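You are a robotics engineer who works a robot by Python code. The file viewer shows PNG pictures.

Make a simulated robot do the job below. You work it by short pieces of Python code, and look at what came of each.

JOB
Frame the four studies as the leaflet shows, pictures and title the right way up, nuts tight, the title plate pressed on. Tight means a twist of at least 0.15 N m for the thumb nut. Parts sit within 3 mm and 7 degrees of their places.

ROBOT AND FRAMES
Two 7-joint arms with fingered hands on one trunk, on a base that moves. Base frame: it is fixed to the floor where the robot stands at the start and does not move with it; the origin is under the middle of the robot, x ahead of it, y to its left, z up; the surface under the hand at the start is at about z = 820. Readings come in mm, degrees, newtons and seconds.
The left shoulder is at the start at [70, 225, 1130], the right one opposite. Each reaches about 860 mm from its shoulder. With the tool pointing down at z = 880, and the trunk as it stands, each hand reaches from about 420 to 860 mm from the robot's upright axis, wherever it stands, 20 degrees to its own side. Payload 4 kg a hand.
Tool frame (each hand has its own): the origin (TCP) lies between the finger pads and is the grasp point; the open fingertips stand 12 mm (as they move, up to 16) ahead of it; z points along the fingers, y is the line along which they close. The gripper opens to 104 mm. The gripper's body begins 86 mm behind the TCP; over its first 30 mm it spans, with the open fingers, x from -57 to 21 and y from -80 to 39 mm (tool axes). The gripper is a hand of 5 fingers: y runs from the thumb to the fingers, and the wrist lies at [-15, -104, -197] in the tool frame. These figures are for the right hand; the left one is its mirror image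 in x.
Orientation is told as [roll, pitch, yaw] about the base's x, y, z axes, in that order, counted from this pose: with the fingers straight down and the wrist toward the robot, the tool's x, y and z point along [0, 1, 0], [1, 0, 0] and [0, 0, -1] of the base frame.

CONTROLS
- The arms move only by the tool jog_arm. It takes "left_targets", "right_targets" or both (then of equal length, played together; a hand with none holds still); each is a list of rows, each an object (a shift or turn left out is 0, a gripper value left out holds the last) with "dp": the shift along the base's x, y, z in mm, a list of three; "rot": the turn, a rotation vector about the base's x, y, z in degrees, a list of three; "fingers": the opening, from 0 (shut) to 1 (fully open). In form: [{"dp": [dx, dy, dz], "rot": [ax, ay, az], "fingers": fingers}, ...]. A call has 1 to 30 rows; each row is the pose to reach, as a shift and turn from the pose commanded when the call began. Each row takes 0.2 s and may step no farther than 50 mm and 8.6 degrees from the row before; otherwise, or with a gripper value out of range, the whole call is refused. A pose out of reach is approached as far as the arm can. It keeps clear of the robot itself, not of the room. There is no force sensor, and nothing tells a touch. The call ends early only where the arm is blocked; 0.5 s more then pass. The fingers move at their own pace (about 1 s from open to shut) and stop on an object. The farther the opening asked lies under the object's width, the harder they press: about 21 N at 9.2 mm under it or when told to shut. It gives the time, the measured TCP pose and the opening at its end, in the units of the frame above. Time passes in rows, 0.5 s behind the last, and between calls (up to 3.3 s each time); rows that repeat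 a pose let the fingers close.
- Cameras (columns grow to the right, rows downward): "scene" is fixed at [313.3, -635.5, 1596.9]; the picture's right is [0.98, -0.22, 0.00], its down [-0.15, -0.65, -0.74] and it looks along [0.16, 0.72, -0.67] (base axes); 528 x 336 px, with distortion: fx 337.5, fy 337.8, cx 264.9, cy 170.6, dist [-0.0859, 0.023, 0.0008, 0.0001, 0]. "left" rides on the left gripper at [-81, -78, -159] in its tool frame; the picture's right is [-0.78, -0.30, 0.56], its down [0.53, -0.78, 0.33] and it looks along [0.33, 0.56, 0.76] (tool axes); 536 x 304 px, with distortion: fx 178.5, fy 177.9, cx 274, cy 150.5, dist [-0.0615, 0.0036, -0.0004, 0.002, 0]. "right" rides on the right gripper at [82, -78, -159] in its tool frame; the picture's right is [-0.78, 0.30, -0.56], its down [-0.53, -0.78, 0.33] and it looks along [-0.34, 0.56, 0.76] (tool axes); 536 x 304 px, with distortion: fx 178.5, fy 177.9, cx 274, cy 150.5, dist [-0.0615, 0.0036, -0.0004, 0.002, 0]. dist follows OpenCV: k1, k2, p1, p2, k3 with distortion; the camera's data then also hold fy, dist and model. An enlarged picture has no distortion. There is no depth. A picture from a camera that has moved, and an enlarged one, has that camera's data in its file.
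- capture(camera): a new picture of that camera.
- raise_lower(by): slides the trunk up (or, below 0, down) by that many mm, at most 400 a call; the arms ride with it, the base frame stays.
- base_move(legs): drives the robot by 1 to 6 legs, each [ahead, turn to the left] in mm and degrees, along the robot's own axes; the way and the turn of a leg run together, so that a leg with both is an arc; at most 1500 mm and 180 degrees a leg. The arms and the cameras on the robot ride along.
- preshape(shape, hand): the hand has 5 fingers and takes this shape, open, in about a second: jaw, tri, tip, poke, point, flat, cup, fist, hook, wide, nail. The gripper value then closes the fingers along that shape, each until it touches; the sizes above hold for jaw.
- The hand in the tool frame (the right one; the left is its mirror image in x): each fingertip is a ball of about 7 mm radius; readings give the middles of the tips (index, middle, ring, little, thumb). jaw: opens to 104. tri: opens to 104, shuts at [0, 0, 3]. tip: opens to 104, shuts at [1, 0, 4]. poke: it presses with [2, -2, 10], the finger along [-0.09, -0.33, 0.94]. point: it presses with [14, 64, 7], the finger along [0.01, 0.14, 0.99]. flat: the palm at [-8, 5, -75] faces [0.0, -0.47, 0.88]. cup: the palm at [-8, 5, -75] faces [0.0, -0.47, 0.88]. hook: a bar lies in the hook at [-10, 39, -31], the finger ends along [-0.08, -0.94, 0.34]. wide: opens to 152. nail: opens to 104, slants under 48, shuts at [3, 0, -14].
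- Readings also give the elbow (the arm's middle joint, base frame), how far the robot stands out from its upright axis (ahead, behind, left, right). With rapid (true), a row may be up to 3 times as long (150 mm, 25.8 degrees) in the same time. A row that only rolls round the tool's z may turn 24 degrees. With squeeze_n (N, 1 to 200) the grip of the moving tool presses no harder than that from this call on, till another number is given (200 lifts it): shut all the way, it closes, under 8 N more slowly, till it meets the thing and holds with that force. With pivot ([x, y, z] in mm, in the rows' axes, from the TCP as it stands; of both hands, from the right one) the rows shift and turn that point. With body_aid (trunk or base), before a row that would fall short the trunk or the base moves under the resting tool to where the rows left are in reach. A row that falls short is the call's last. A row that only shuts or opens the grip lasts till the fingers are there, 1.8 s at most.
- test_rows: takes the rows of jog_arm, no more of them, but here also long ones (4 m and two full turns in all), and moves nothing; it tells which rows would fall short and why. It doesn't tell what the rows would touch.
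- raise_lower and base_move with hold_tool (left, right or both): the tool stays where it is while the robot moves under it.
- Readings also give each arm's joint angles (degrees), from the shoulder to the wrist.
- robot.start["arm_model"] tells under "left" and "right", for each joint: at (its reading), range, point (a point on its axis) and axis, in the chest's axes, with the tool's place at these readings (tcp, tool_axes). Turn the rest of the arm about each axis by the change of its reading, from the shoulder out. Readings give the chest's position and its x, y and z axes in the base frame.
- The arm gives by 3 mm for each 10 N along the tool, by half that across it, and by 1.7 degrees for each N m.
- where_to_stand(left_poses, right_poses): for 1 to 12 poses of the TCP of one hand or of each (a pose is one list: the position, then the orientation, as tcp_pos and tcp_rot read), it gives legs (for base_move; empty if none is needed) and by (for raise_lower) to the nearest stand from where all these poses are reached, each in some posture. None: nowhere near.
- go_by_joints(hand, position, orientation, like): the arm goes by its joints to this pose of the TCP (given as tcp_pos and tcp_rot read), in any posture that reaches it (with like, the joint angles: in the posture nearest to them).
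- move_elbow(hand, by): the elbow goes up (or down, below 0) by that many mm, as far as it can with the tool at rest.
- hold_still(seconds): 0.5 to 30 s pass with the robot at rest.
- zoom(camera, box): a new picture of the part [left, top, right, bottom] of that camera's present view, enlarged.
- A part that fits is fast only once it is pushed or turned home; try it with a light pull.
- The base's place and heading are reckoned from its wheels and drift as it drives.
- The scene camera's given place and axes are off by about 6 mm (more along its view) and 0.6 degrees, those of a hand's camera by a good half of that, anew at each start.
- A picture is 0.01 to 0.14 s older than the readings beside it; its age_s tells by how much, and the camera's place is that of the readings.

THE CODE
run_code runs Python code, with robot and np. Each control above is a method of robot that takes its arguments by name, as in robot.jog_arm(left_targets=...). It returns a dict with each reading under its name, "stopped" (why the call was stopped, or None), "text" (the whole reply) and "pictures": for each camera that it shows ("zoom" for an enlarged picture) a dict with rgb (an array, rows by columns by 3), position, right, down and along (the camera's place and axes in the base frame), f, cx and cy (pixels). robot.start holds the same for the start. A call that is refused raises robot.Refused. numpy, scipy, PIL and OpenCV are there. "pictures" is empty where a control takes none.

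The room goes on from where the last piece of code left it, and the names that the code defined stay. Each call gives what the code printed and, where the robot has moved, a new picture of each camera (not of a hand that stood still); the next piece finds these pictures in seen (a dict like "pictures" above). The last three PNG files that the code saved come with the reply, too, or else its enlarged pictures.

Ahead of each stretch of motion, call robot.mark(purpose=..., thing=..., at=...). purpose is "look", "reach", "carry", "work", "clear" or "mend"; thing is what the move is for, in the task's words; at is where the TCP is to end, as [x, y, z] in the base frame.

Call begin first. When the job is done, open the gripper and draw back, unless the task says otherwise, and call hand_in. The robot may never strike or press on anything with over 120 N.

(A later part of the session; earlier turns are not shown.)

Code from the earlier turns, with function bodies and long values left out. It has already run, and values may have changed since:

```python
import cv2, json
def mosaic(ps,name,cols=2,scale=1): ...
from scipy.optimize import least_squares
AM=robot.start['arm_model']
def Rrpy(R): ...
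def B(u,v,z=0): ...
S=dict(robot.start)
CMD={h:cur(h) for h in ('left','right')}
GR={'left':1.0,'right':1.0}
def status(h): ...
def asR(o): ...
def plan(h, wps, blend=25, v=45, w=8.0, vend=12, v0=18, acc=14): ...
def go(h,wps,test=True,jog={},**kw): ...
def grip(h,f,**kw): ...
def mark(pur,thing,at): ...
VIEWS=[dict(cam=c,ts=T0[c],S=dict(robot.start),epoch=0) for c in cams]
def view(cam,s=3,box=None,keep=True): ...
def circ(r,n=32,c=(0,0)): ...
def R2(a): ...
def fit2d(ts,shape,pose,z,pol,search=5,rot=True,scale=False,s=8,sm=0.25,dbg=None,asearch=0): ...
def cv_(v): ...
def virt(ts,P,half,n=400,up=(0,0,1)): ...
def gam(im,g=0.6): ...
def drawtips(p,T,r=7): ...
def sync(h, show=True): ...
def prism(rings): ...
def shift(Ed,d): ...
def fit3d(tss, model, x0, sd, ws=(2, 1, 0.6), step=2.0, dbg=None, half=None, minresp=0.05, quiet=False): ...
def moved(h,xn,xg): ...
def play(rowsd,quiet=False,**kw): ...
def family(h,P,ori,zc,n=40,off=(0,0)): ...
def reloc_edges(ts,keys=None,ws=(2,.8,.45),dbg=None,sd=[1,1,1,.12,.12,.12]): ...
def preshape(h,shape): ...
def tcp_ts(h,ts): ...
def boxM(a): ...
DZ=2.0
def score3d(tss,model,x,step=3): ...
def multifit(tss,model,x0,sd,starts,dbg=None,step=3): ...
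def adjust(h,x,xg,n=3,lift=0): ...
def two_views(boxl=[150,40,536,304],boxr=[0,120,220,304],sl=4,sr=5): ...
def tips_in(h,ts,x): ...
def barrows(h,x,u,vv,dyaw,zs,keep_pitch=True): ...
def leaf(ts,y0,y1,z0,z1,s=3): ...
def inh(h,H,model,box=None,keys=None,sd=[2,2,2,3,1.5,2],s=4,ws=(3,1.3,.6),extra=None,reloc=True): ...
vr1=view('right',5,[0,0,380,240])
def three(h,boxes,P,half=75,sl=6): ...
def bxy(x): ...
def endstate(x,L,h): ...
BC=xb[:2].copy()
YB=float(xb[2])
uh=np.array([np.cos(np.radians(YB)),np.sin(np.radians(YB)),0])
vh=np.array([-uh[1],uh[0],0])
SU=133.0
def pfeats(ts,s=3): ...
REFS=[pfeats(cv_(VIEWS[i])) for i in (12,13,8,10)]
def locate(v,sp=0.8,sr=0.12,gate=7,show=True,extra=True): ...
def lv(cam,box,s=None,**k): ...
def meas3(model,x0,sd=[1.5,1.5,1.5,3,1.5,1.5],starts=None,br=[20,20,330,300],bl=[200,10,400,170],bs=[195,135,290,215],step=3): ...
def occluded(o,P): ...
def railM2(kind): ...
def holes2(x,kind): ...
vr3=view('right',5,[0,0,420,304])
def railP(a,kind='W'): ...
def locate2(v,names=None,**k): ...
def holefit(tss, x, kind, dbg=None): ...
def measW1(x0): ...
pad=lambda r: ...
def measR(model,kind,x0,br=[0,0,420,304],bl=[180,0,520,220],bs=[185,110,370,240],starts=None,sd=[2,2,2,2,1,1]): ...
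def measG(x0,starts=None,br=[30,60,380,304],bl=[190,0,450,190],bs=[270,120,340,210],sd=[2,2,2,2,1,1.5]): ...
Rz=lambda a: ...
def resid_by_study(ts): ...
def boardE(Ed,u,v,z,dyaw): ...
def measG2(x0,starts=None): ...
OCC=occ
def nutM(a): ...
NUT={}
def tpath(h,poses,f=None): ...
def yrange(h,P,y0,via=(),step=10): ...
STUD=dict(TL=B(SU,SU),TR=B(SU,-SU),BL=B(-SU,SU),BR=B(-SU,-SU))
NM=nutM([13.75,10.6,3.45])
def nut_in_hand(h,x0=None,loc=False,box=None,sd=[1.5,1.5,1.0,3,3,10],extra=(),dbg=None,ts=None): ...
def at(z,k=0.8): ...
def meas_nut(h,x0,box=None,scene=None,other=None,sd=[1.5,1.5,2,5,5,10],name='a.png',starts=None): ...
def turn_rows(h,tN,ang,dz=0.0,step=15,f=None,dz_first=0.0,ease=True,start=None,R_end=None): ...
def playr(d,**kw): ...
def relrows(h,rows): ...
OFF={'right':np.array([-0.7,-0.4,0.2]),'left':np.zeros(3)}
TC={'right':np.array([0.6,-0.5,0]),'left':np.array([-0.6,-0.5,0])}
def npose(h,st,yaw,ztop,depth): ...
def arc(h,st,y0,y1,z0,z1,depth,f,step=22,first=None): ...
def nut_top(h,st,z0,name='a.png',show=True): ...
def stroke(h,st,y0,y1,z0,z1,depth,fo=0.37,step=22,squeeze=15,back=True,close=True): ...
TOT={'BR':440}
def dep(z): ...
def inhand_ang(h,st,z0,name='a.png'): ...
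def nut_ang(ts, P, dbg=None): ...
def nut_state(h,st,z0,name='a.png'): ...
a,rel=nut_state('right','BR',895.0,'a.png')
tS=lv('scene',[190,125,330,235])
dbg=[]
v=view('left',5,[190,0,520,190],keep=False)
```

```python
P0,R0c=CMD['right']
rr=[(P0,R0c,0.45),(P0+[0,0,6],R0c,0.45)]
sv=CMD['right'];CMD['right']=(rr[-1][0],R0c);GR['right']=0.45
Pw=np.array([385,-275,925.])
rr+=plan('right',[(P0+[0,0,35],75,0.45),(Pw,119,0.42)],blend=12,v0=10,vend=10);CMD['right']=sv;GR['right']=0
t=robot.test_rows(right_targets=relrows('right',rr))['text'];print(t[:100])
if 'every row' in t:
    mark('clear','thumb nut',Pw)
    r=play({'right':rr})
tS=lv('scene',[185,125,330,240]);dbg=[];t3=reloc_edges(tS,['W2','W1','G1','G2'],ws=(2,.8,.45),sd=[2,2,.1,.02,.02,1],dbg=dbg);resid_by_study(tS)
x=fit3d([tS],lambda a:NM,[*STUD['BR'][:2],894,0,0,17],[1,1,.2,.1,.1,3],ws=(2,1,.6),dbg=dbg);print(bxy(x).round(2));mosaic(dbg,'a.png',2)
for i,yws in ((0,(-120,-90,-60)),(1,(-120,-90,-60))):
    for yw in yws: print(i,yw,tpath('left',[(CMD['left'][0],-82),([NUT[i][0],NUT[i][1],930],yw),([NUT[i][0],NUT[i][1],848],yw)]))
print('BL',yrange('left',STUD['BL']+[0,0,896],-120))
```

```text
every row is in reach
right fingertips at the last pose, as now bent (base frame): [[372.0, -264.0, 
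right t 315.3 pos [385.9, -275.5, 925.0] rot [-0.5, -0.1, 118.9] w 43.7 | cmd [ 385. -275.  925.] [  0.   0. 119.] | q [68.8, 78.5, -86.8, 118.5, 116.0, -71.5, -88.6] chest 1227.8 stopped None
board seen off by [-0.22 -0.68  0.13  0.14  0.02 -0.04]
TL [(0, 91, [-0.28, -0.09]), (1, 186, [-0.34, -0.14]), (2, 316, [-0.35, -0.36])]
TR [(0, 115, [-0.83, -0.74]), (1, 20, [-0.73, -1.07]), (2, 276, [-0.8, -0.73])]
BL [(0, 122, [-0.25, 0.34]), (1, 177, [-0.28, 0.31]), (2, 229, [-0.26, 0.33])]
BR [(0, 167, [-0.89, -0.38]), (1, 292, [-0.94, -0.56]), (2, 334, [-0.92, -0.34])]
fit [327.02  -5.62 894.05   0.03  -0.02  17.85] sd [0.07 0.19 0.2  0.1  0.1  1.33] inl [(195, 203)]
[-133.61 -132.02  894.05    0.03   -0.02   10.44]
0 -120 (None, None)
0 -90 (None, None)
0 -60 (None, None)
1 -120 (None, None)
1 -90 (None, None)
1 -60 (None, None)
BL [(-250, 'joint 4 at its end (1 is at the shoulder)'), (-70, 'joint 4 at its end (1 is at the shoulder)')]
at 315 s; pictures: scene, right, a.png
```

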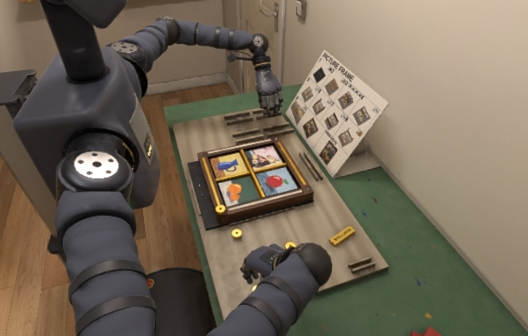

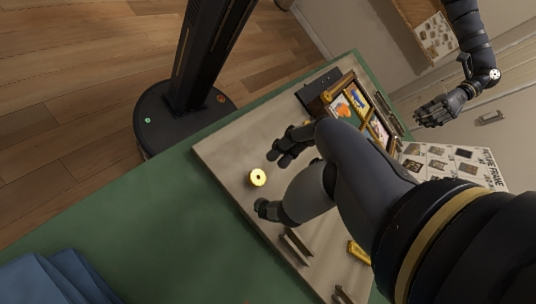

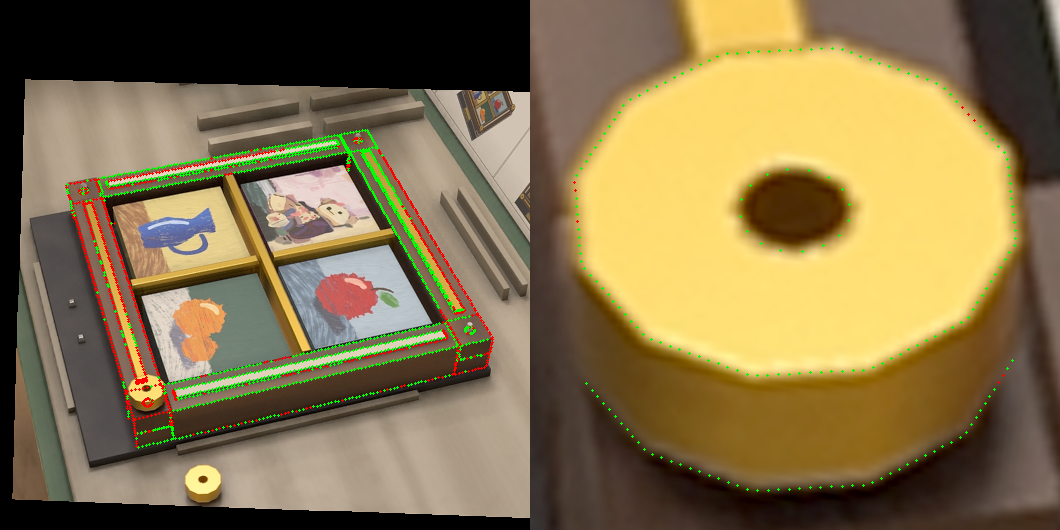

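```python
def update_board(box=[190,135,320,215]):
    global BC,YB,uh,vh,REFS,STUD
    tS=lv('scene',box);P,d=pfeats(tS);Pr,dr=REFS[2];A=[];X=[]
    for a,b in cv2.BFMatcher().knnMatch(d,dr,k=2):
        if a.distance<0.75*b.distance and np.linalg.norm(P[a.queryIdx]-Pr[a.trainIdx])<6: A.append(P[a.queryIdx][:2]);X.append(Pr[a.trainIdx][:2])
    A=np.array(A);X=np.array(X)
    if len(A)<60: print('update_board: few matches',len(A));return
    r=least_squares(lambda x:((X-BC)@R2(x[2]).T+BC+x[:2]-A).ravel(),[0,0,0],loss='soft_l1',f_scale=0.3);x=r.x
    print('board moved',x.round(2),len(A),'res',np.median(abs(r.fun)).round(2))
    mv=lambda Q:np.c_[(Q[:,:2]-BC)@R2(x[2]).T+BC+x[:2],Q[:,2]]
    REFS=[(mv(p),q) for p,q in REFS];BC=BC+x[:2];YB=YB+float(x[2])
    uh=np.array([np.cos(np.radians(YB)),np.sin(np.radians(YB)),0]);vh=np.array([-uh[1],uh[0],0])
    STUD=dict(TL=B(SU,SU),TR=B(SU,-SU),BL=B(-SU,SU),BR=B(-SU,-SU))
BC0,YB0=BC.copy(),YB
# the pins and the plate, in the older views (board not yet moved)
t12=cv_(VIEWS[12]);t13=cv_(VIEWS[13]);t10=cv_(VIEWS[10])
ims=[gam(virt(t,B(-166,0,850),36,500)['rgb'],0.5) for t in (t12,t13,t10)]
mosaic(ims,'a.png',3)
update_board()
tS=lv('scene',[310,210,380,260]);dbg=[]
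tss=[cv_(vr3),tS,cv_(VIEWS[8]),cv_(vr1)]
xP=multifit(tss,boxM,[644.3,-130.5,849,0,0,22.4,78,24,12],[3,3,2,0,0,3,2,2,2],[np.zeros(9),np.array([0,0,-1,0,0,0,0,0,0.])],dbg=dbg);mosaic(dbg,'b.png',4,0.75)
```

```text
board moved [-0.54 -0.34 -0.21] 1151 res 0.14
[np.float64(0.82), np.float64(0.82)]
fit [ 644.87 -129.42  848.24    0.      0.     24.26   79.16   23.24   11.96] sd [0.09 0.07 0.12 0.1  0.18 0.1  0.21] inl [(86, 138), (129, 138), (106, 118), (81, 138)]
at 315 s; pictures: a.png, b.png
```

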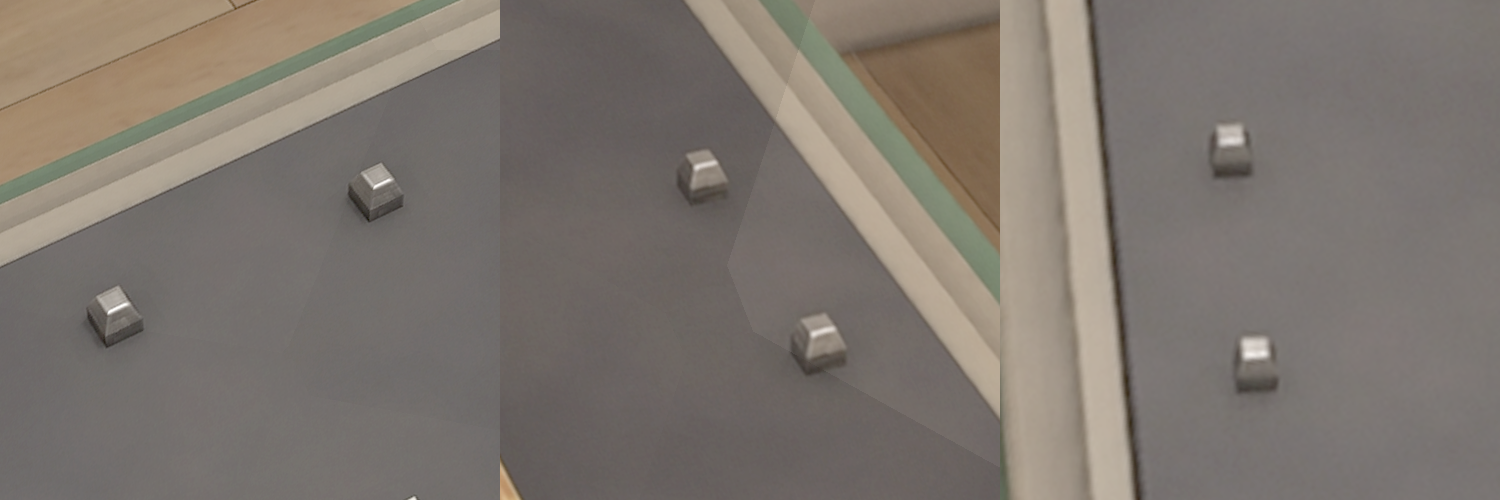

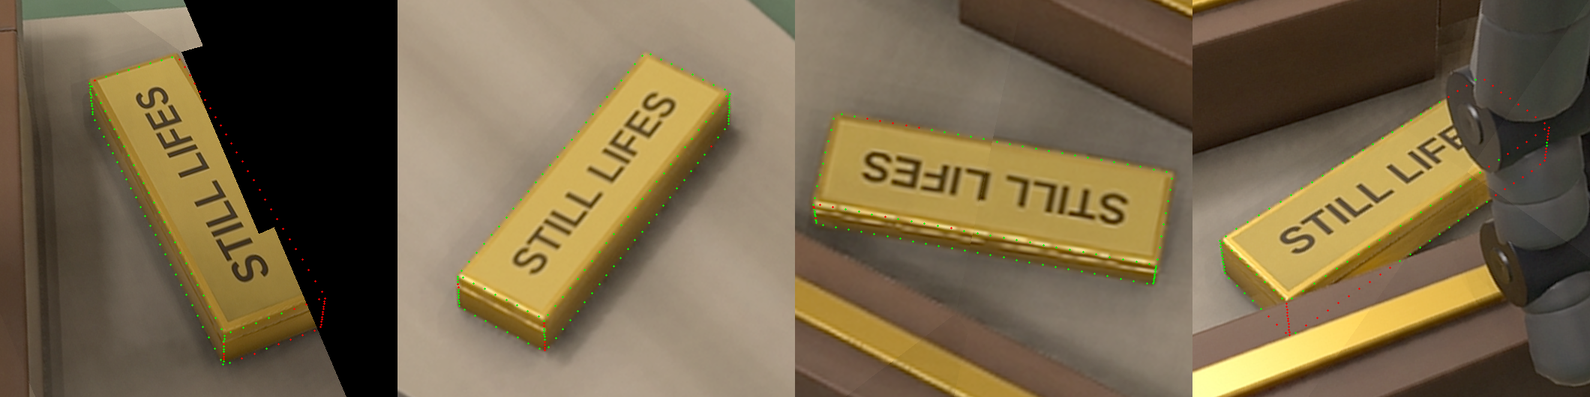

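```python
def pinsM(a):
    d,wb,wt,h1,h=a
    one=prism([(wb,wb,0),(wb,wb,h1),(wt,wt,h)])
    return shift(one,np.array([0,d/2,0]))+shift(one,np.array([0,-d/2,0]))
c0=np.r_[BC0+R2(YB0)@[-166,0],846.2];occ=OCC;OCC=[];dbg=[]
xpin=multifit([t12,t13,t10],pinsM,[*c0,0,0,YB0,41,6,3,2.5,6],[3,2,1,0,0,.3,2,.7,.7,1,1.5],[np.r_[du,0,0,0,0,0,dd,0,0,0,0] for du in(-2,0,2) for dd in(-1,1)],dbg=dbg,step=2);OCC=occ
PINUV=R2(-YB0)@(xpin[:2]-BC0);print(PINUV,xpin[2],xpin[6:]);mosaic(dbg,'a.png',3)
```

```text
[np.float64(0.92), np.float64(0.92), np.float64(0.92), np.float64(0.85), np.float64(0.8), np.float64(0.79)]
fit [276.8  121.19 845.98   0.     0.     7.44  43.98   6.09   3.83   2.97   5.8 ] sd [0.04 0.05 0.12 0.1  0.1  0.1  0.11 0.14 0.15] inl [(165, 174), (165, 174), (168, 176)]
[-167.05099917    0.20886057] 845.9765844615837 [43.97524104  6.09026734  3.83002245  2.97355262  5.79572479]
at 315 s; pictures: a.png
```

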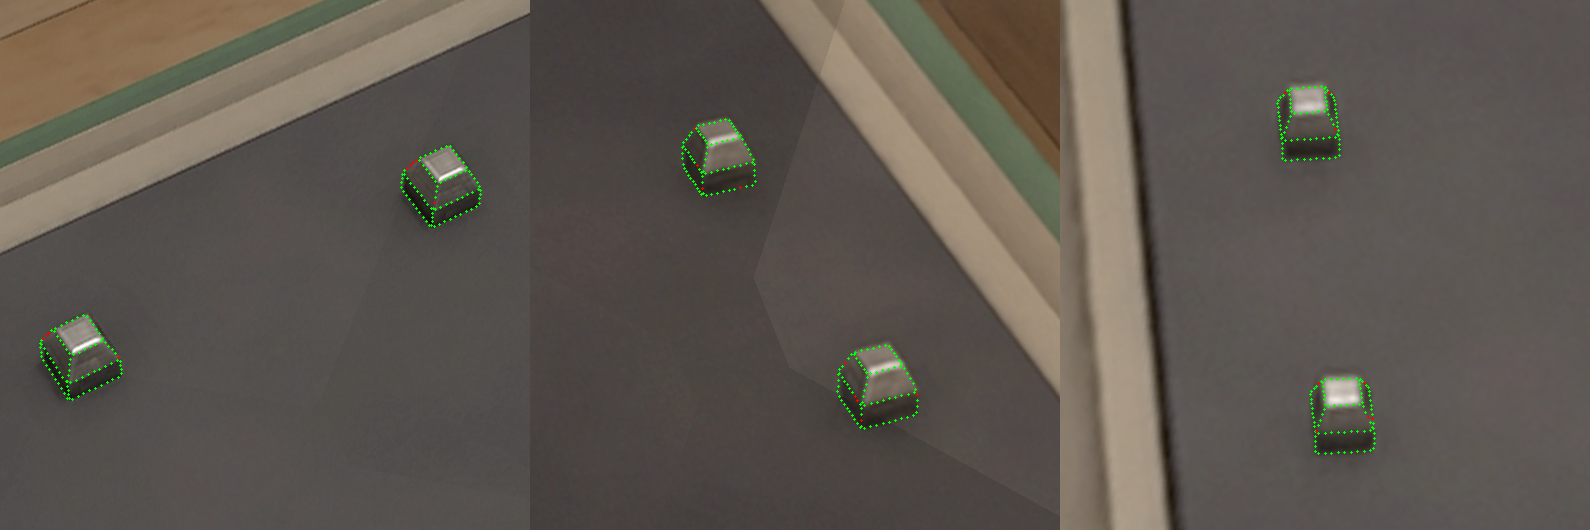

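```python
mark('reach','thumb nut',[*NUT[1][:2],878])
preshape('left','tri');sync('left')
def hover_nut(h,i,yw,wps=()):
    r=go(h,list(wps)+[([*NUT[i][:2],905],yw,0.4),([*NUT[i][:2],878],yw,0.38)],blend=15,v0=12,vend=8)
    if r is None: return
    v=view(h,5,[200,100,340,260] if h=='right' else [206,100,346,260],keep=False);ts=cv_(v);dbg=[]
    xn=fit3d([ts],lambda a:NM,NUT[i][:6],[3,3,.3,0,0,3],ws=(3,1.5,.6),step=3,dbg=dbg,half=30)
    pT,RT=tcp_ts(h,ts);t=RT.T@(xn[:3]+[0,0,DZ]-pT);print('nut in tool',t.round(2),[S[h+'_fingertips'][k] for k in(0,1,4)],'cmd-act',(CMD[h][0]-pT).round(1))
    dbg.append(drawtips(virt(ts,[*xn[:2],865],50,530),np.array(S[h+'_fingertips'])@RT.T+pT-[0,0,DZ]));mosaic(dbg,'a.png',2,0.75);return t
t=hover_nut('left',1,-85.2,[([500,-20,930],-85.2,0.45)])
```

```text
tri 97.0 [[-7.8, 55.9, 5.0], [9.2, 57.3, 4.0], [25.3, -6.7, -52.3], [35.9, -8.6, -58.2], [0.3, -58.6, 1.9]]
sync left [ 1.03 -1.12 -0.97] [-0.14  0.05 -0.1 ] cam-tcp [ 1.16  0.23 -0.81]
left t 319.7 pos [493.9, -136.9, 879.8] rot [0.0, 0.0, -84.9] w 39.6 | cmd [ 494.1 -137.3  878. ] [  0.    0.  -85.2] | q [73.4, 11.2, -96.8, 92.0, 74.6, -43.9, -2.4] chest 1228.0 stopped None
fit [ 493.99 -137.32  851.8     0.      0.     19.62] sd [0.12 0.11 0.25 0.91] inl [(112, 128)]
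nut in tool [ 0.31 -0.12 25.62] [[-8.9, 25.4, 3.7], [10.3, 27.4, 3.4], [-0.1, -26.8, 3.1]] cmd-act [ 0.4  0.2 -1.4]
at 320 s; pictures: scene, left, a.png
```

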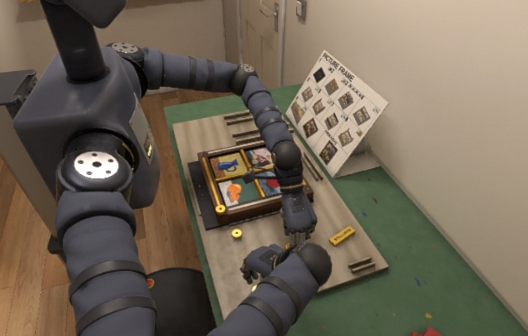

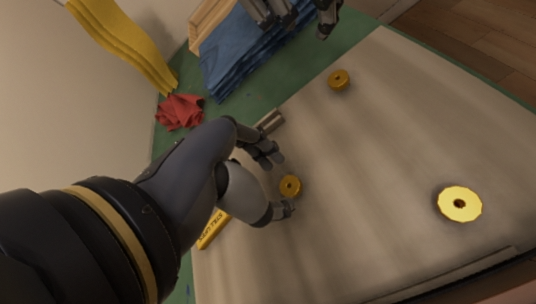

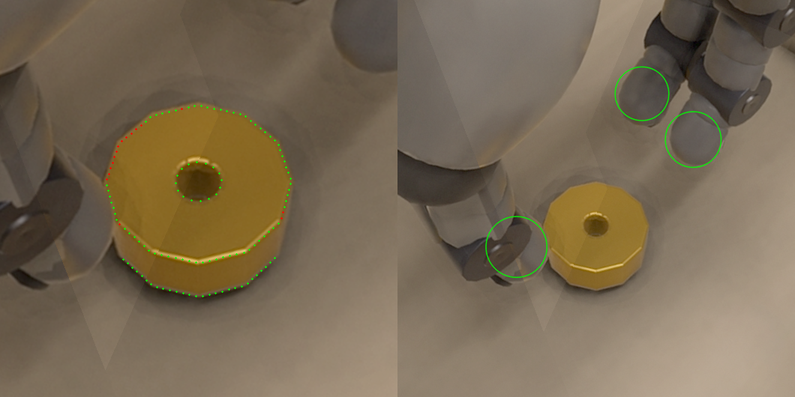

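```python
def grasp_nut(h,i,t):
    P0,R0c=CMD[h];G=P0+R0c@[(t[0]-TC[h][0]*0.5)*0.8,(t[1]+0.3)*0.8,t[2]+1.8]
    mark('reach','thumb nut',G)
    go(h,[(G,None,0.38)],v0=10,vend=5);grip(h,0,squeeze_n=11,quiet=True)
    dbg=[];x,t,ts=nut_in_hand(h,np.r_[NUT[i][:3],0,0,0],dbg=dbg,sd=[2,2,.3,1,1,10]);pT,RT=tcp_ts(h,ts)
    print([S[h+'_fingertips'][k] for k in(0,1,4)],S[h+'_grip_width'],'cmd-act',(CMD[h][0]-pT).round(1))
    dbg.append(drawtips(virt(ts,x[:3],35,530),np.array(S[h+'_fingertips'])@RT.T+pT-[0,0,DZ]));mosaic(dbg,'b.png',2,0.75);return t
tN=grasp_nut('left',1,t)
P0=CMD['left'][0].copy()
print(yrange('left',STUD['TL']+[0,0,896],-60,[(P0+[0,0,65],-85.2)],step=10))
```

```text
left t 320.5 pos [493.5, -137.0, 851.7] rot [0.0, 0.1, -84.9] w 40.0 | cmd [ 494.6 -137.4  850.6] [  0.    0.  -85.2] | q [70.5, 10.6, -97.9, 89.4, 73.1, -41.9, -4.1] chest 1228.0 stopped None
[np.float64(0.87), np.float64(0.87), np.float64(0.86)]
fit [ 494.01 -135.95  852.18   -0.57   -0.01   16.57] sd [0.13 0.12 0.24 0.4  0.42 0.78] inl [(155, 192)]
nut in tool [ 0.04 -0.83 -3.21] tilt [-0.3 -0.7]
[[-8.4, 16.2, 3.2], [9.0, 16.1, 3.9], [-0.1, -20.0, 2.2]] 21.8 cmd-act [ 0.6 -0.6 -0.4]
[(-210, 'joint 7 at its end (1 is at the shoulder)'), (90, 'joint 7 at its end (1 is at the shoulder)')]
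at 322 s; pictures: scene, left, b.png
```

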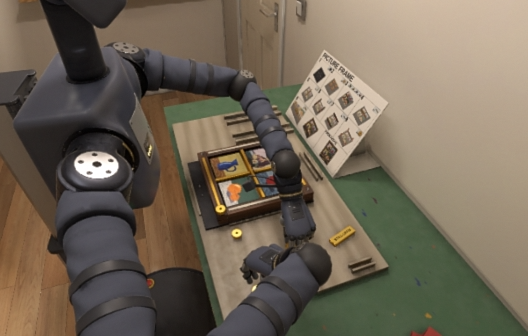

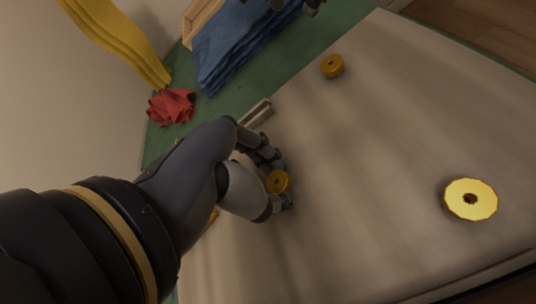

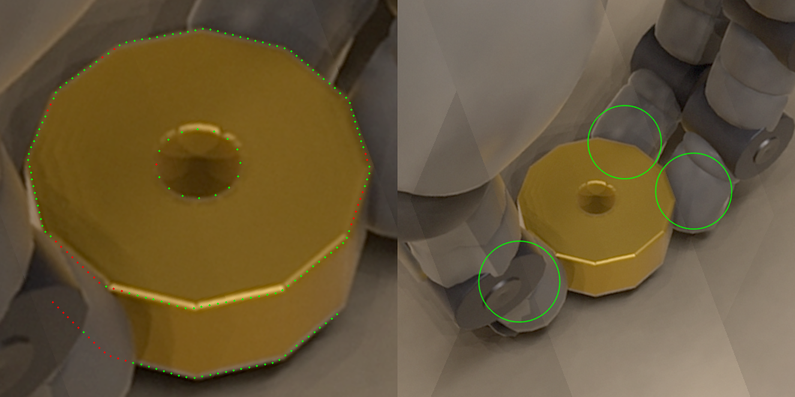

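```python
SBOX=dict(TL=[255,115,305,165],BL=[180,130,230,180],TR=[285,165,335,215],BR=[195,185,245,235])
def carry_nut(h,st,tN,yw,mid):
    P0=CMD[h][0].copy();Ph=STUD[st]+[0,0,906+DZ]-asR(yw)@tN+OFF[h]
    mark('carry','thumb nut',Ph)
    r=go(h,[(P0+[0,0,25],None,0,20),mid,(Ph+[0,0,12],yw,0),(Ph,yw,0)],blend=15,v0=8,vend=5)
    if r is None: return
    return meas_nut(h,np.r_[STUD[st][:2],906,0,0,0],scene=SBOX[st],sd=[2,2,2,4,4,10])
OFF['left']=np.array([0.5,-0.2,-0.3])
x,tN,pT,RT=carry_nut('left','TL',tN,0,(P0+[5,45,70],-75,0))
```

```text
left t 325.3 pos [557.0, 292.4, 905.5] rot [0.1, -0.3, 0.1] w 18.4 | cmd [558.5 290.6 904.5] [0. 0. 0.] | q [66.8, 70.4, -88.0, 120.1, 38.5, -57.0, 65.7] chest 1228.5 stopped None
locate left 863 inl 768 med 0.13 e [-0.21  0.36 -0.   -0.1  -0.16  0.02]
[np.float64(0.95), np.float64(0.94), np.float64(0.94), np.float64(0.94), np.float64(0.94), np.float64(0.94)]
fit [556.9  291.82 905.15   0.57  -1.2   10.92] sd [0.07 0.07 0.12 0.31 0.32 0.71] inl [(160, 203), (180, 203)]
nut [132.81 134.03 905.15   0.57  -1.2    3.72] in tool [ 0.55 -1.11 -2.16] cmd-act [ 0.51 -0.7  -0.5 ] tips [[-8.5, 14.2, 4.1], [9.0, 16.1, 3.9], [-0.1, -20.0, 2.2]]
at 325 s; pictures: scene, left, a.png
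```

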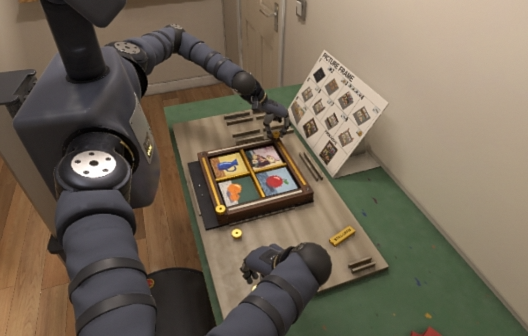

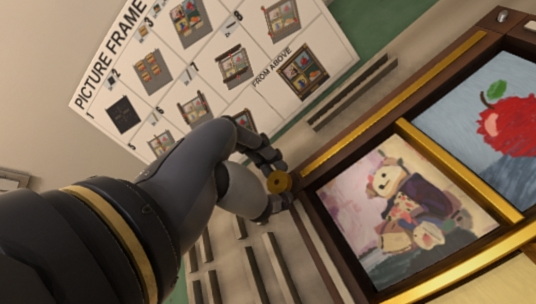

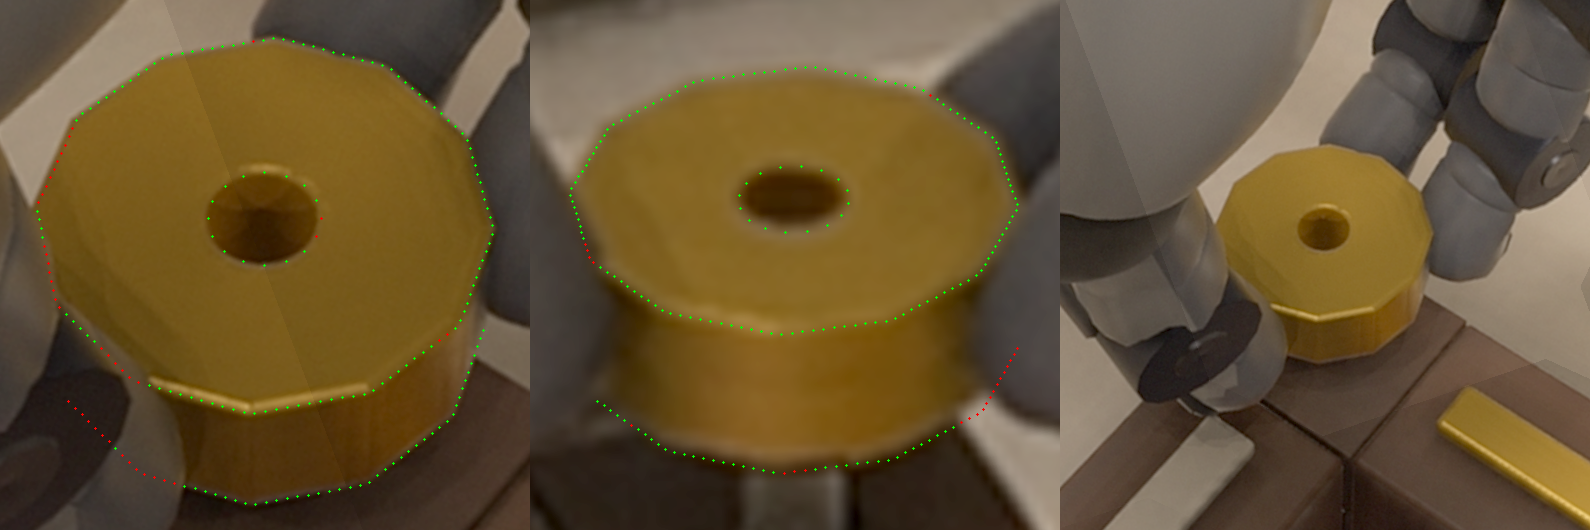

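```python
STUV=dict(TL=(133.0,133.3),TR=(133.0,-133.0),BL=(-133.1,133.1),BR=(-133,-133))
def seat_nut(h,st,x,k=0.8):
    def at(z):
        return np.r_[B(*STUV[st],z),x[3]*(1-k),x[4]*(1-k),x[5]]
    rows=[(*moved(h,x,at(z)),0) for z in (min(x[2],905)-0.5,902.5,900.3,898.5,897.8)]
    mark('carry','thumb nut',rows[-1][0]);play({h:rows})
    return meas_nut(h,at(898.6),scene=SBOX[st],sd=[1.5,1.5,2,3,3,10])
x,tN,pT,RT=seat_nut('left','TL',x,0.5)
```

```text
left t 326.4 pos [558.6, 290.9, 899.8] rot [-0.2, 0.4, 0.2] w 18.2 | cmd [558.8 289.9 897.1] [-0.4  0.5 -0. ] | q [66.2, 69.9, -88.0, 119.1, 38.7, -56.3, 65.6] chest 1228.5 stopped None
locate left 815 inl 725 med 0.13 e [-0.04  0.35  0.46  0.01 -0.11  0.07]
[np.float64(0.95), np.float64(0.95), np.float64(0.94), np.float64(0.94), np.float64(0.94), np.float64(0.94)]
fit [556.91 291.18 898.99   0.49  -1.21  40.72] sd [0.07 0.07 0.12 0.39 0.27 0.72] inl [(156, 192), (183, 205)]
nut [132.74 133.4  898.99   0.49  -1.21  33.52] in tool [ 0.55 -1.43 -2.56] cmd-act [ 0.49 -0.76 -1.29] tips [[-8.5, 14.2, 4.1], [9.0, 16.1, 3.9], [-0.1, -20.0, 2.2]]
at 326 s; pictures: scene, left, a.png
```

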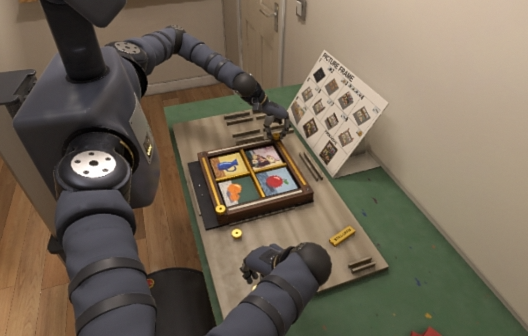

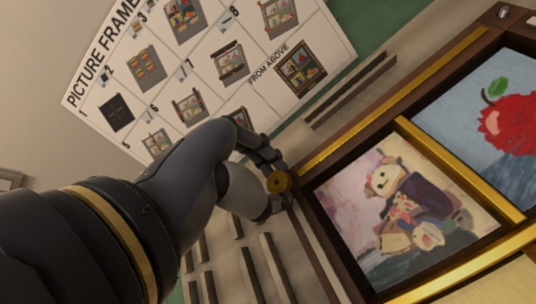

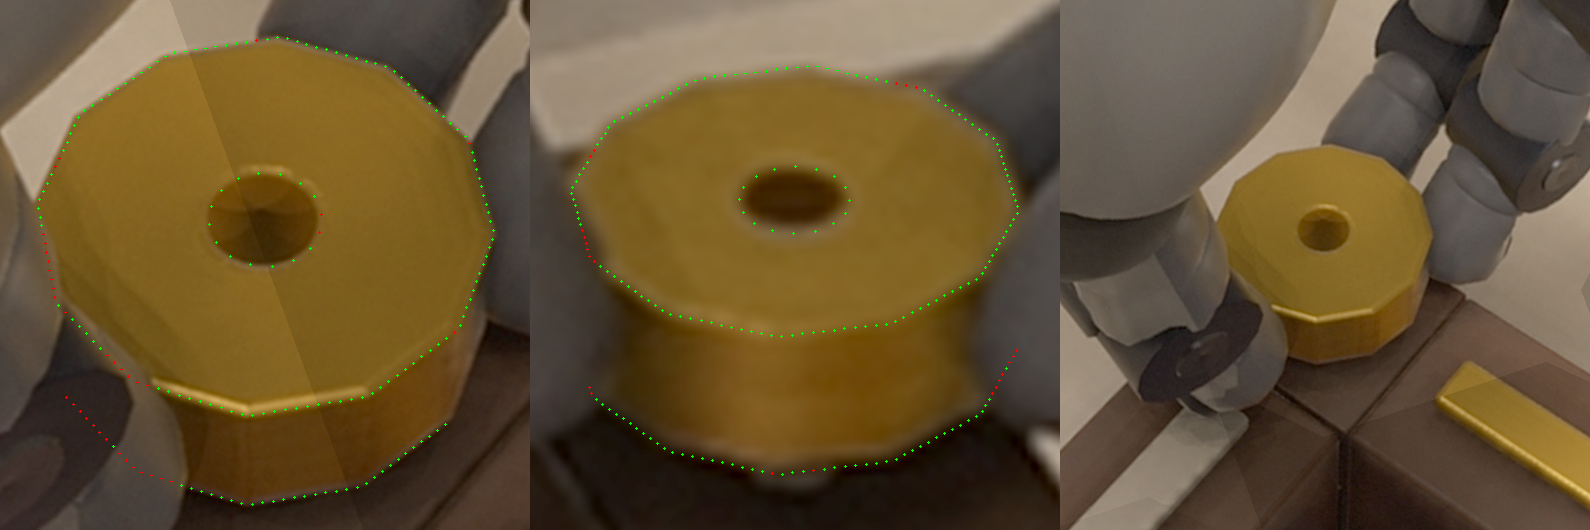

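```python
def nut_z(h,st,z0,name='a.png',show=True):
    v=view(h,5,[0,0,400,304] if h=='right' else [136,0,536,304],keep=False);ts=locate(v,show=False)
    z=view(h,6,[225,150,310,215] if h=='right' else [235,150,320,215],keep=False);z['e']=v.get('e',0);tz=cv_(z);dbg=[]
    tS=lv('scene',SBOX[st]);c=B(*STUV[st]);f=fit2d(tz,circ(3.45),[c[0],c[1],0],z0,0,3.0,rot=False,scale=True)
    P=np.r_[f['p'][:2],z0] if f is not None and f['inl']>0.5 else np.r_[c[:2],z0]
    a,q=nut_ang(tz,P,dbg);pT,RT=tcp_ts(h,ts);yw=Rrpy(CMD[h][1])[2]
    o=tz[0]['position'];d=P-o;k=(d[:2]@(c[:2]-o[:2]))/(d[:2]@d[:2]);Q=o+k*d
    x=fit3d([tz,tS],lambda a:NM,[*P,0,0,a],[1,1,1,.5,.5,1.5],ws=(1.2,.6),step=2,quiet=True,dbg=dbg)
    print('z axis %.2f joint'%Q[2],bxy(x)[:3].round(2),'ang %.1f (q %.2f) yaw %.0f rel %.1f twist read %.2f cam %.2f'%(a,q,yw,(a-yw)%30,(S[h+'_tcp_rot'][2]-yw+180)%360-180,(Rrpy(RT)[2]-yw+180)%360-180),'cmd-act',(CMD[h][0]-pT).round(1),'tool',(RT.T@(x[:3]+[0,0,DZ]-pT)).round(1),'w',S[h+'_grip_width'])
    mosaic(dbg,name,3,0.6);return dict(z=Q[2],zj=x[2],a=a,rel=(a-yw)%30,off=CMD[h][0]-pT)
def runrows(h,rows,**kw):
    for i in range(0,len(rows),30):
        part=rows[i:i+30];t=robot.test_rows(**{h+'_targets':relrows(h,part)})['text']
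        if 'every row' not in t: print('TEST',t[:300]);return False
        r=playr({h:part},quiet=True,**kw)
        if r['bad']: return False
    return True
def regrip_rows(h,st,ylo,yhi,z,fo=0.37):
    P0,R0c=CMD[h];rows=[(P0,R0c,fo)]+arc(h,st,ylo,yhi,z,z,dep(z),fo,23.5,first=(P0,R0c))
    return rows+[(rows[-1][0],rows[-1][1],0)]
def dep(z): return min(5.3,z-890.3)
TC['left']=np.array([0.2,-0.8,0]);OFF['left']=np.array([0.5,-0.5,-0.3])
rows=turn_rows('left',tN,-200,dz=0.6,dz_first=1.0,step=20)
mark('work','thumb nut',rows[-1][0]);TOT['TL']=0
if runrows('left',rows):
    TOT['TL']+=200;m=nut_z('left','TL',898.2,'a.png');zt=898.2
    rows=regrip_rows('left','TL',-200,80,zt)+arc('left','TL',80,-200,zt,zt-0.78,dep(zt-.78),0,23)
    print(len(rows))
    if runrows('left',rows,squeeze_n=15):
        TOT['TL']+=280;zt-=0.78;m=nut_z('left','TL',zt,'b.png')
```

```text
z axis 898.26 joint [132.58 133.92 898.09] ang 25.1 (q 0.39) yaw 160 rel 15.1 twist read 0.41 cam 0.51 cmd-act [ 0.  -1.3 -2.2] tool [ 0.9 -0.8 -2.4] w 19.2
29
z axis 897.55 joint [132.83 133.67 897.49] ang 18.5 (q 0.32) yaw 160 rel 8.5 twist read 0.70 cam 0.64 cmd-act [ 0.3 -1.  -0.6] tool [ 0.3 -0.3 -1.6] w 19.6
at 338 s; pictures: scene, left, a.png, b.png
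```

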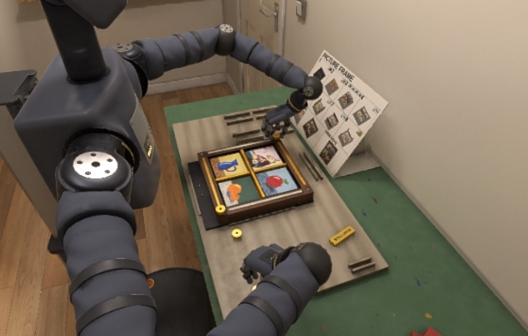

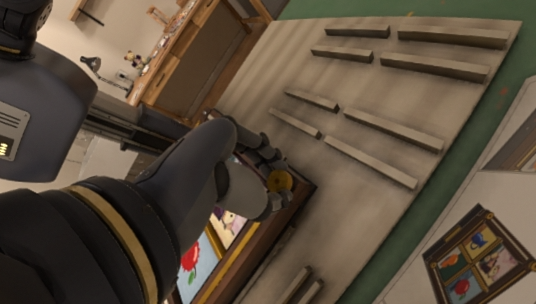

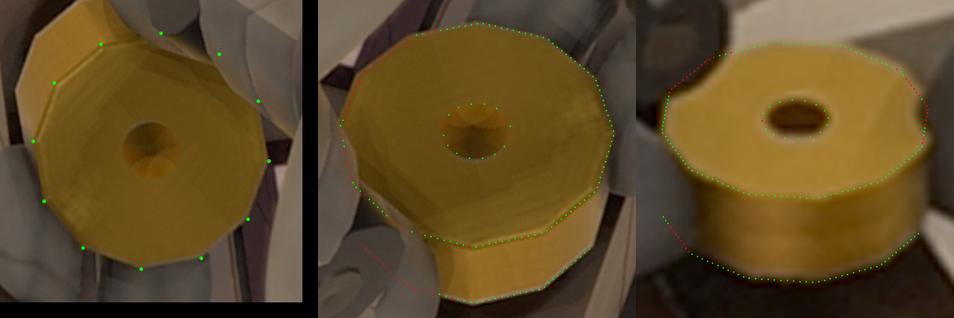

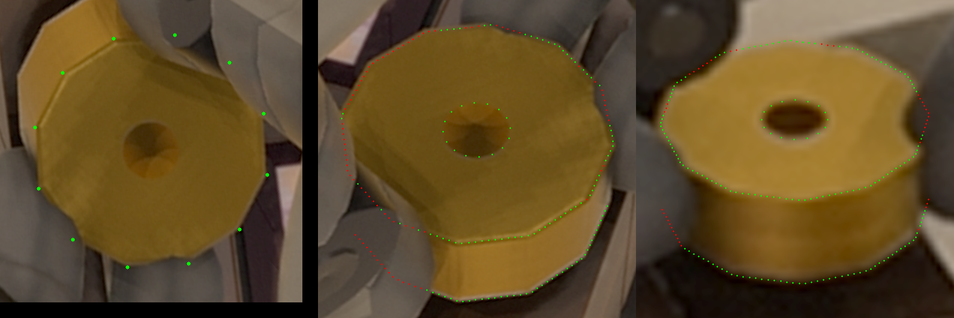

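```python
zt=897.5;LOG={'TL':[]}
for k in range(3):
    rows=regrip_rows('left','TL',-200,80,zt)+arc('left','TL',80,-200,zt,zt-0.78,dep(zt-.78),0,23)
    mark('work','thumb nut',rows[-1][0])
    if not runrows('left',rows,squeeze_n=15): break
    TOT['TL']+=280;zt-=0.77;m=nut_z('left','TL',zt,'a.png');LOG['TL'].append(m)
    if abs(m['zj']-zt)>0.6: break
print(TOT,zt)
```

```text
z axis 896.55 joint [133.15 133.55 896.78] ang 11.5 (q 0.29) yaw 160 rel 1.5 twist read 0.30 cam 0.37 cmd-act [ 1.2  0.4 -1.7] tool [-1.4 -1.1 -0.5] w 18.5
z axis 896.09 joint [133.09 133.5  896.15] ang 3.4 (q 0.32) yaw 160 rel 23.4 twist read 0.10 cam 0.10 cmd-act [ 1.2  1.6 -1. ] tool [-2.5 -0.6 -1.3] w 17.3
z axis 895.56 joint [132.78 133.87 895.39] ang 24.9 (q 0.22) yaw 160 rel 14.9 twist read -0.10 cam -0.10 cmd-act [ 2.1  1.1 -0.8] tool [-2.5 -1.2 -1.1] w 15.5
{'BR': 1608, 'TL': 1320} 895.19
at 366 s; pictures: scene, left, a.png
```

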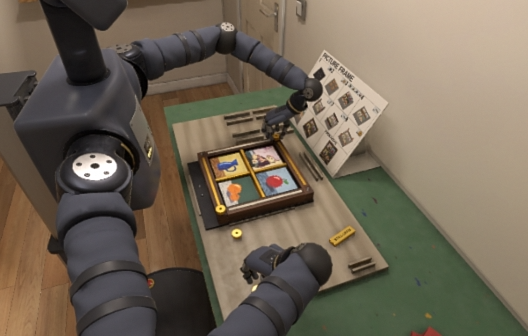

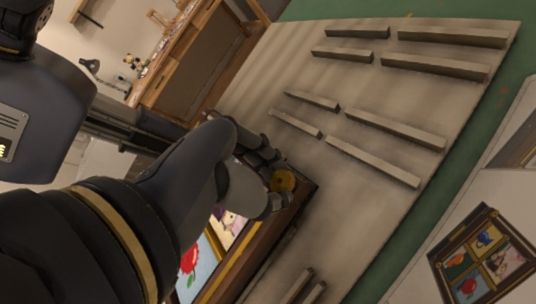

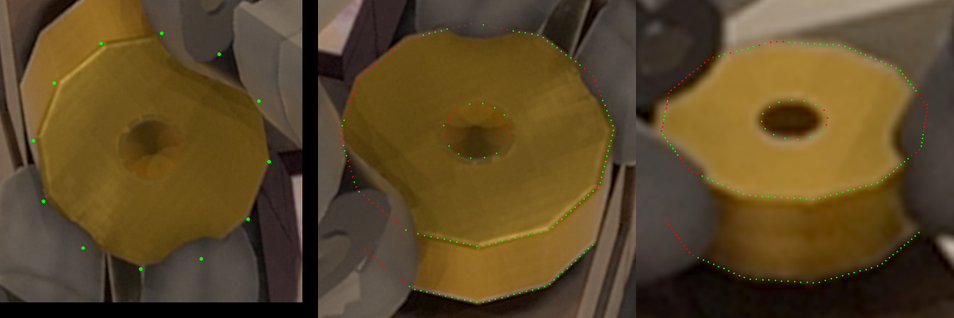

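```python
zt=895.3
def dep(z): return min(5.6,z-889.7)
OFF['left']=np.array([0.5,-0.3,-0.5])
rows=regrip_rows('left','TL',-200,80,zt)+arc('left','TL',80,-200,zt,zt-0.72,dep(zt-.72),0,23)
mark('work','thumb nut',rows[-1][0])
if runrows('left',rows,squeeze_n=15):
    TOT['TL']+=280;zt-=0.72;m=nut_z('left','TL',zt,'a.png');LOG['TL'].append(m)
    print('lag',(m['a']-(LOG['TL'][-2]['a']-280)+15)%30-15)
```

```text
z axis 894.85 joint [133.14 133.67 894.83] ang 26.1 (q 0.31) yaw 160 rel 16.1 twist read 0.50 cam 0.48 cmd-act [ 2.4  3.1 -0.4] tool [-4.3 -1.2 -1.7] w 18.4
lag 11.186096
at 375 s; pictures: scene, a.png
```

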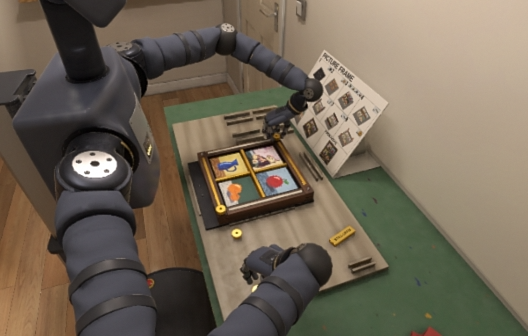

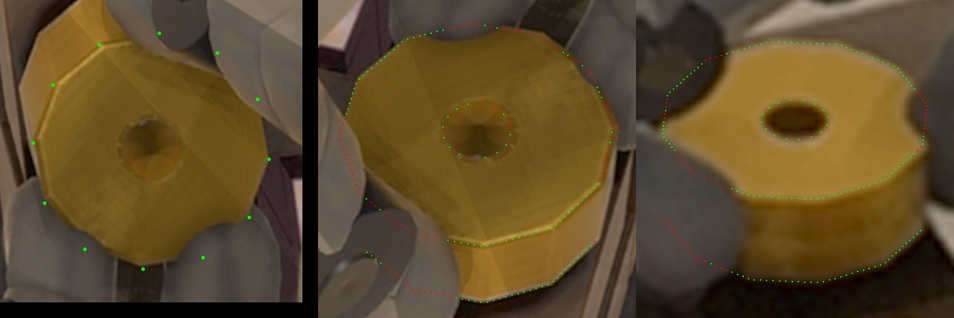

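```python
zt=894.7
def dep(z): return min(5.4,z-890.2)
def segs(h,st,ys,z,depth,prev,stop=9,names='abc'):
    out=[]
    for k,(ya,yb) in enumerate(zip(ys[:-1],ys[1:])):
        if not runrows(h,arc(h,st,ya,yb,z,z-abs(yb-ya)/400,depth,0,16 if abs(yb-ya)>45 else 11)): break
        z-=abs(yb-ya)/400;TOT[st]+=ya-yb;m=nut_z(h,st,z,names[k%3]+'.png');lag=(m['rel']-prev['rel']+6)%30-6;print('   part',ya,yb,'lag %.1f'%lag);prev=m;out.append(m)
        if lag>stop or np.linalg.norm(m['off'][:2])>3.5: break
    return prev,yb,z
rows=regrip_rows('left','TL',-200,80,zt)
mark('work','thumb nut',rows[-1][0])
if runrows('left',rows,squeeze_n=200):
    m0=nut_z('left','TL',zt,'c.png')
    m,yl,zt=segs('left','TL',[80,35,-35],zt,4.5,m0,names='ab')
```

```text
z axis 895.64 joint [133.21 133.36 895.61] ang 26.1 (q 0.28) yaw 80 rel 6.1 twist read 0.10 cam 0.35 cmd-act [ 3.2 -1.4 -0. ] tool [-2.7 -1.1 -2.4] w 20.0
z axis 895.28 joint [132.87 134.01 894.25] ang 22.3 (q 0.29) yaw 35 rel 17.3 twist read 1.20 cam 1.41 cmd-act [ 5.8 -6.   0.6] tool [-6.6  0.5 -1.9] w 17.4
   part 80 35 lag 11.2
at 382 s; pictures: scene, left, c.png, a.png
```

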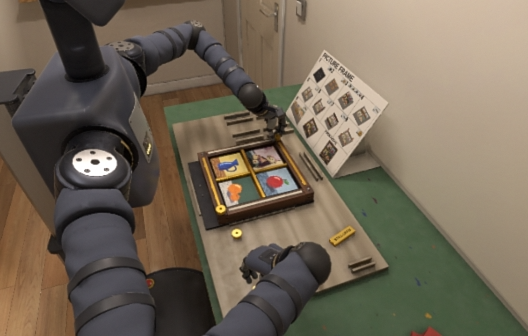

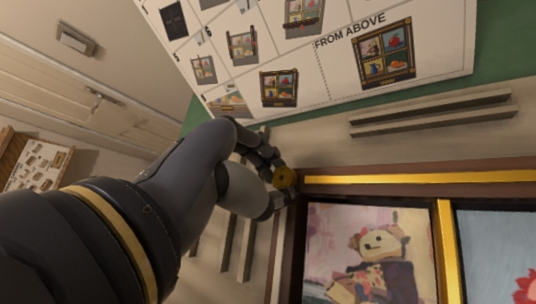

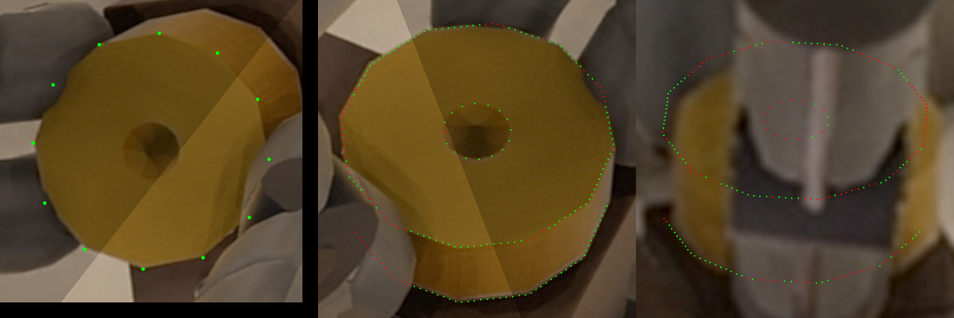

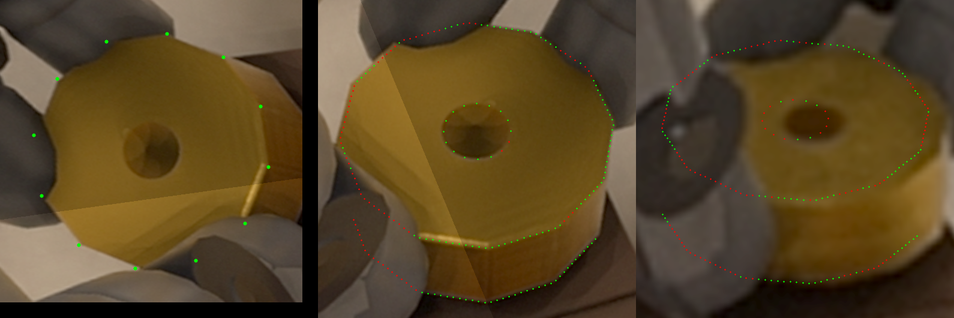

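```python
P0,R0c=CMD['left']
for yw in (-37.25,-67.25,-127.25):
    print(yw,tpath('left',[(P0+[0,0,40],35),([400,20,930],yw),([*NUT[0][:2],905],yw),([*NUT[0][:2],845],yw),([*NUT[0][:2],920],yw),(STUD['BL']+[0,0,920],-75)]))
```

```text
-37.25 (5, 'joint 4 at its end (1 is at the shoulder)')
-67.25 (5, 'joint 4 at its end (1 is at the shoulder)')
-127.25 (5, 'joint 4 at its end (1 is at the shoulder)')
at 382 s; pictures: scene
```

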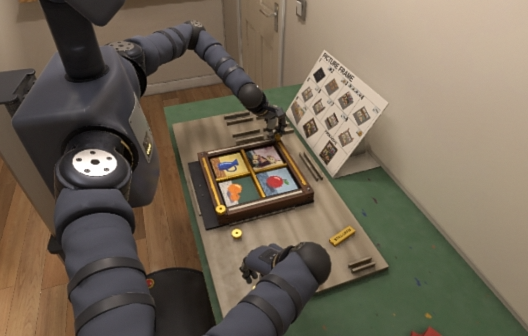

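```python
via=[(P0+[0,0,40],35),([400,20,930],-37),([*NUT[0][:2],905],-37.25),([*NUT[0][:2],845],-37.25),([*NUT[0][:2],920],-45)]
for z in (896,910): print(z,yrange('left',STUD['BL']+[0,0,z],-120,via[1:],step=8))
PLP=B(PINUV[0],PINUV[1],855)
print('L pick 24',tpath('left',[(P0+[0,0,40],35),([600,50,920],24),([644.9,-129.4,900],24.3),([644.9,-129.4,842],24.3)]))
print('L place -83',tpath('left',[(P0+[0,0,40],35),([450,120,920],-40),(PLP+[0,0,50],-82.8),(PLP,-82.8)]))
print('L place -263',tpath('left',[(P0+[0,0,40],35),([450,120,920],-100),(PLP+[30,0,50],-200),(PLP+[0,0,50],-262.8),(PLP,-262.8)]))
print('L pick -156',tpath('left',[(P0+[0,0,40],35),([600,50,920],-80),([644.9,-129.4,900],-155.7),([644.9,-129.4,842],-155.7)]))
print('R pick 204',tpath('right',[([560,-200,930],160),([644.9,-129.4,900],204.3),([644.9,-129.4,842],204.3)]))
print('R pick 24',tpath('right',[([560,-200,930],70),([644.9,-129.4,900],24.3),([644.9,-129.4,842],24.3)]))
print('R place 97',tpath('right',[([400,-50,930],100),(PLP+[0,0,50],97.2),(PLP,97.2)]))
print('R place 277',tpath('right',[([400,-50,930],180),(PLP+[30,0,50],230),(PLP+[0,0,50],277.2),(PLP,277.2)]))
for h,ps in (('right',[[644.9,-129.4,845,0,0,-155.7]]),('right',[[644.9,-129.4,845,0,0,-155.7],[*PLP,0,0,97.2]]),('left',[[644.9,-129.4,845,0,0,24.3]]),('left',[[644.9,-129.4,845,0,0,24.3],[*PLP,0,0,-82.8]]),('left',[[*PLP,0,0,-82.8]])):
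    print(h,len(ps),robot.where_to_stand(**{h+'_poses':[[float(a) for a in p] for p in ps]})['text'].replace('\n',' '))
mosaic([np.zeros((8,8,3),np.uint8)],'a.png')
```

```text
896 [('start fails', 'joint 4 at its end (1 is at the shoulder)'), ('start fails', 'joint 4 at its end (1 is at the shoulder)')]
910 [('start fails', 'joint 4 at its end (1 is at the shoulder)'), ('start fails', 'joint 4 at its end (1 is at the shoulder)')]
L pick 24 (None, None)
L place -83 (2, 'joint 4 at its end (1 is at the shoulder)')
L place -263 (2, 'joint 4 at its end (1 is at the shoulder)')
L pick -156 (2, "the arm would meet the robot's body")
R pick 204 (1, 'joint 6, 7 at its end (1 is at the shoulder)')
R pick 24 (None, None)
R place 97 (None, None)
R place 277 (2, "the arm would meet the robot's body")
right 1 legs: [[0.0, 45.0], [106.1, 0.0], [0.0, -30.0]] by: 0.0
right 2 legs: [[0.0, 45.0], [106.1, 0.0], [0.0, -15.0]] by: 100.0
left 1 legs: [[0.0, -90.0], [150.0, 0.0], [0.0, 90.0]] by: 0.0
left 2 legs: [[0.0, -90.0], [150.0, 0.0], [0.0, 90.0]] by: 0.0
left 1 legs: [] by: 100.0
at 382 s; pictures: scene, a.png
```

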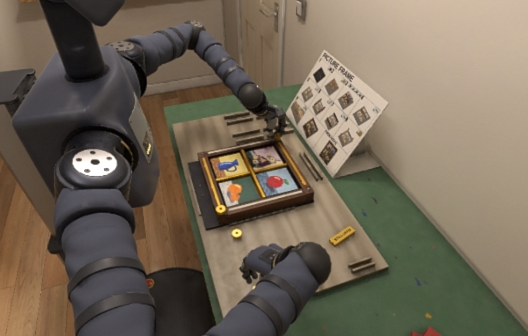

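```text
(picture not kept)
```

```python
m=AM['left'];print(np.round(m['P'],1),m['lo'],m['hi'],S['chest position'])
def feas(h,P,yw,zc,n=8):
    fam=family(h,P,yw,zc,n=n,off=(60.5,0));return round(max([f[0] for f in fam])) if fam else None
for zc in (1228,1280,1310,1340):
    print(zc,'pick',feas('left',[644.9,-129.4,846],24.3,zc),'place',feas('left',PLP+[0,0,45],-82.8,zc),feas('left',PLP,-82.8,zc),
      'BL',[feas('left',STUD['BL']+[0,0,900],y,zc,5) for y in (20,-10,-40,-70,-250,-280)],'TR',[feas('right',STUD['TR']+[0,0,896],y,zc,5) for y in (-40,0,90,150,180)])
mosaic([np.zeros((8,8,3),np.uint8)],'a.png')
```

```text
[[ 69.8 154.8   0.1]
 [ 69.8 224.8   0.1]
 [102.7 316.  -19.9]
 [191.6 527.9 -50.9]
 [247.5 507.7  31. ]
 [343.9 429.  201.2]
 [377.  429.  157.3]] [ -66.  -23. -147.    2. -164. -115. -172.] [170. 147. 147. 144. 164. 115. 172.] [59.7, 1.7, 1231.7]
1228 pick 8 place None None BL [None, None, None, None, None, None] TR [7, 26, 43, 20, 5]
1280 pick 3 place None 7 BL [None, None, None, 6, None, None] TR [22, 34, 43, 18, None]
1310 pick None place 4 12 BL [None, None, 4, 10, None, 4] TR [14, 18, 40, 14, None]
1340 pick None place 9 17 BL [3, 4, 9, 15, 15, 9] TR [18, 35, 40, None, None]
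at 382 s; pictures: a.png
```

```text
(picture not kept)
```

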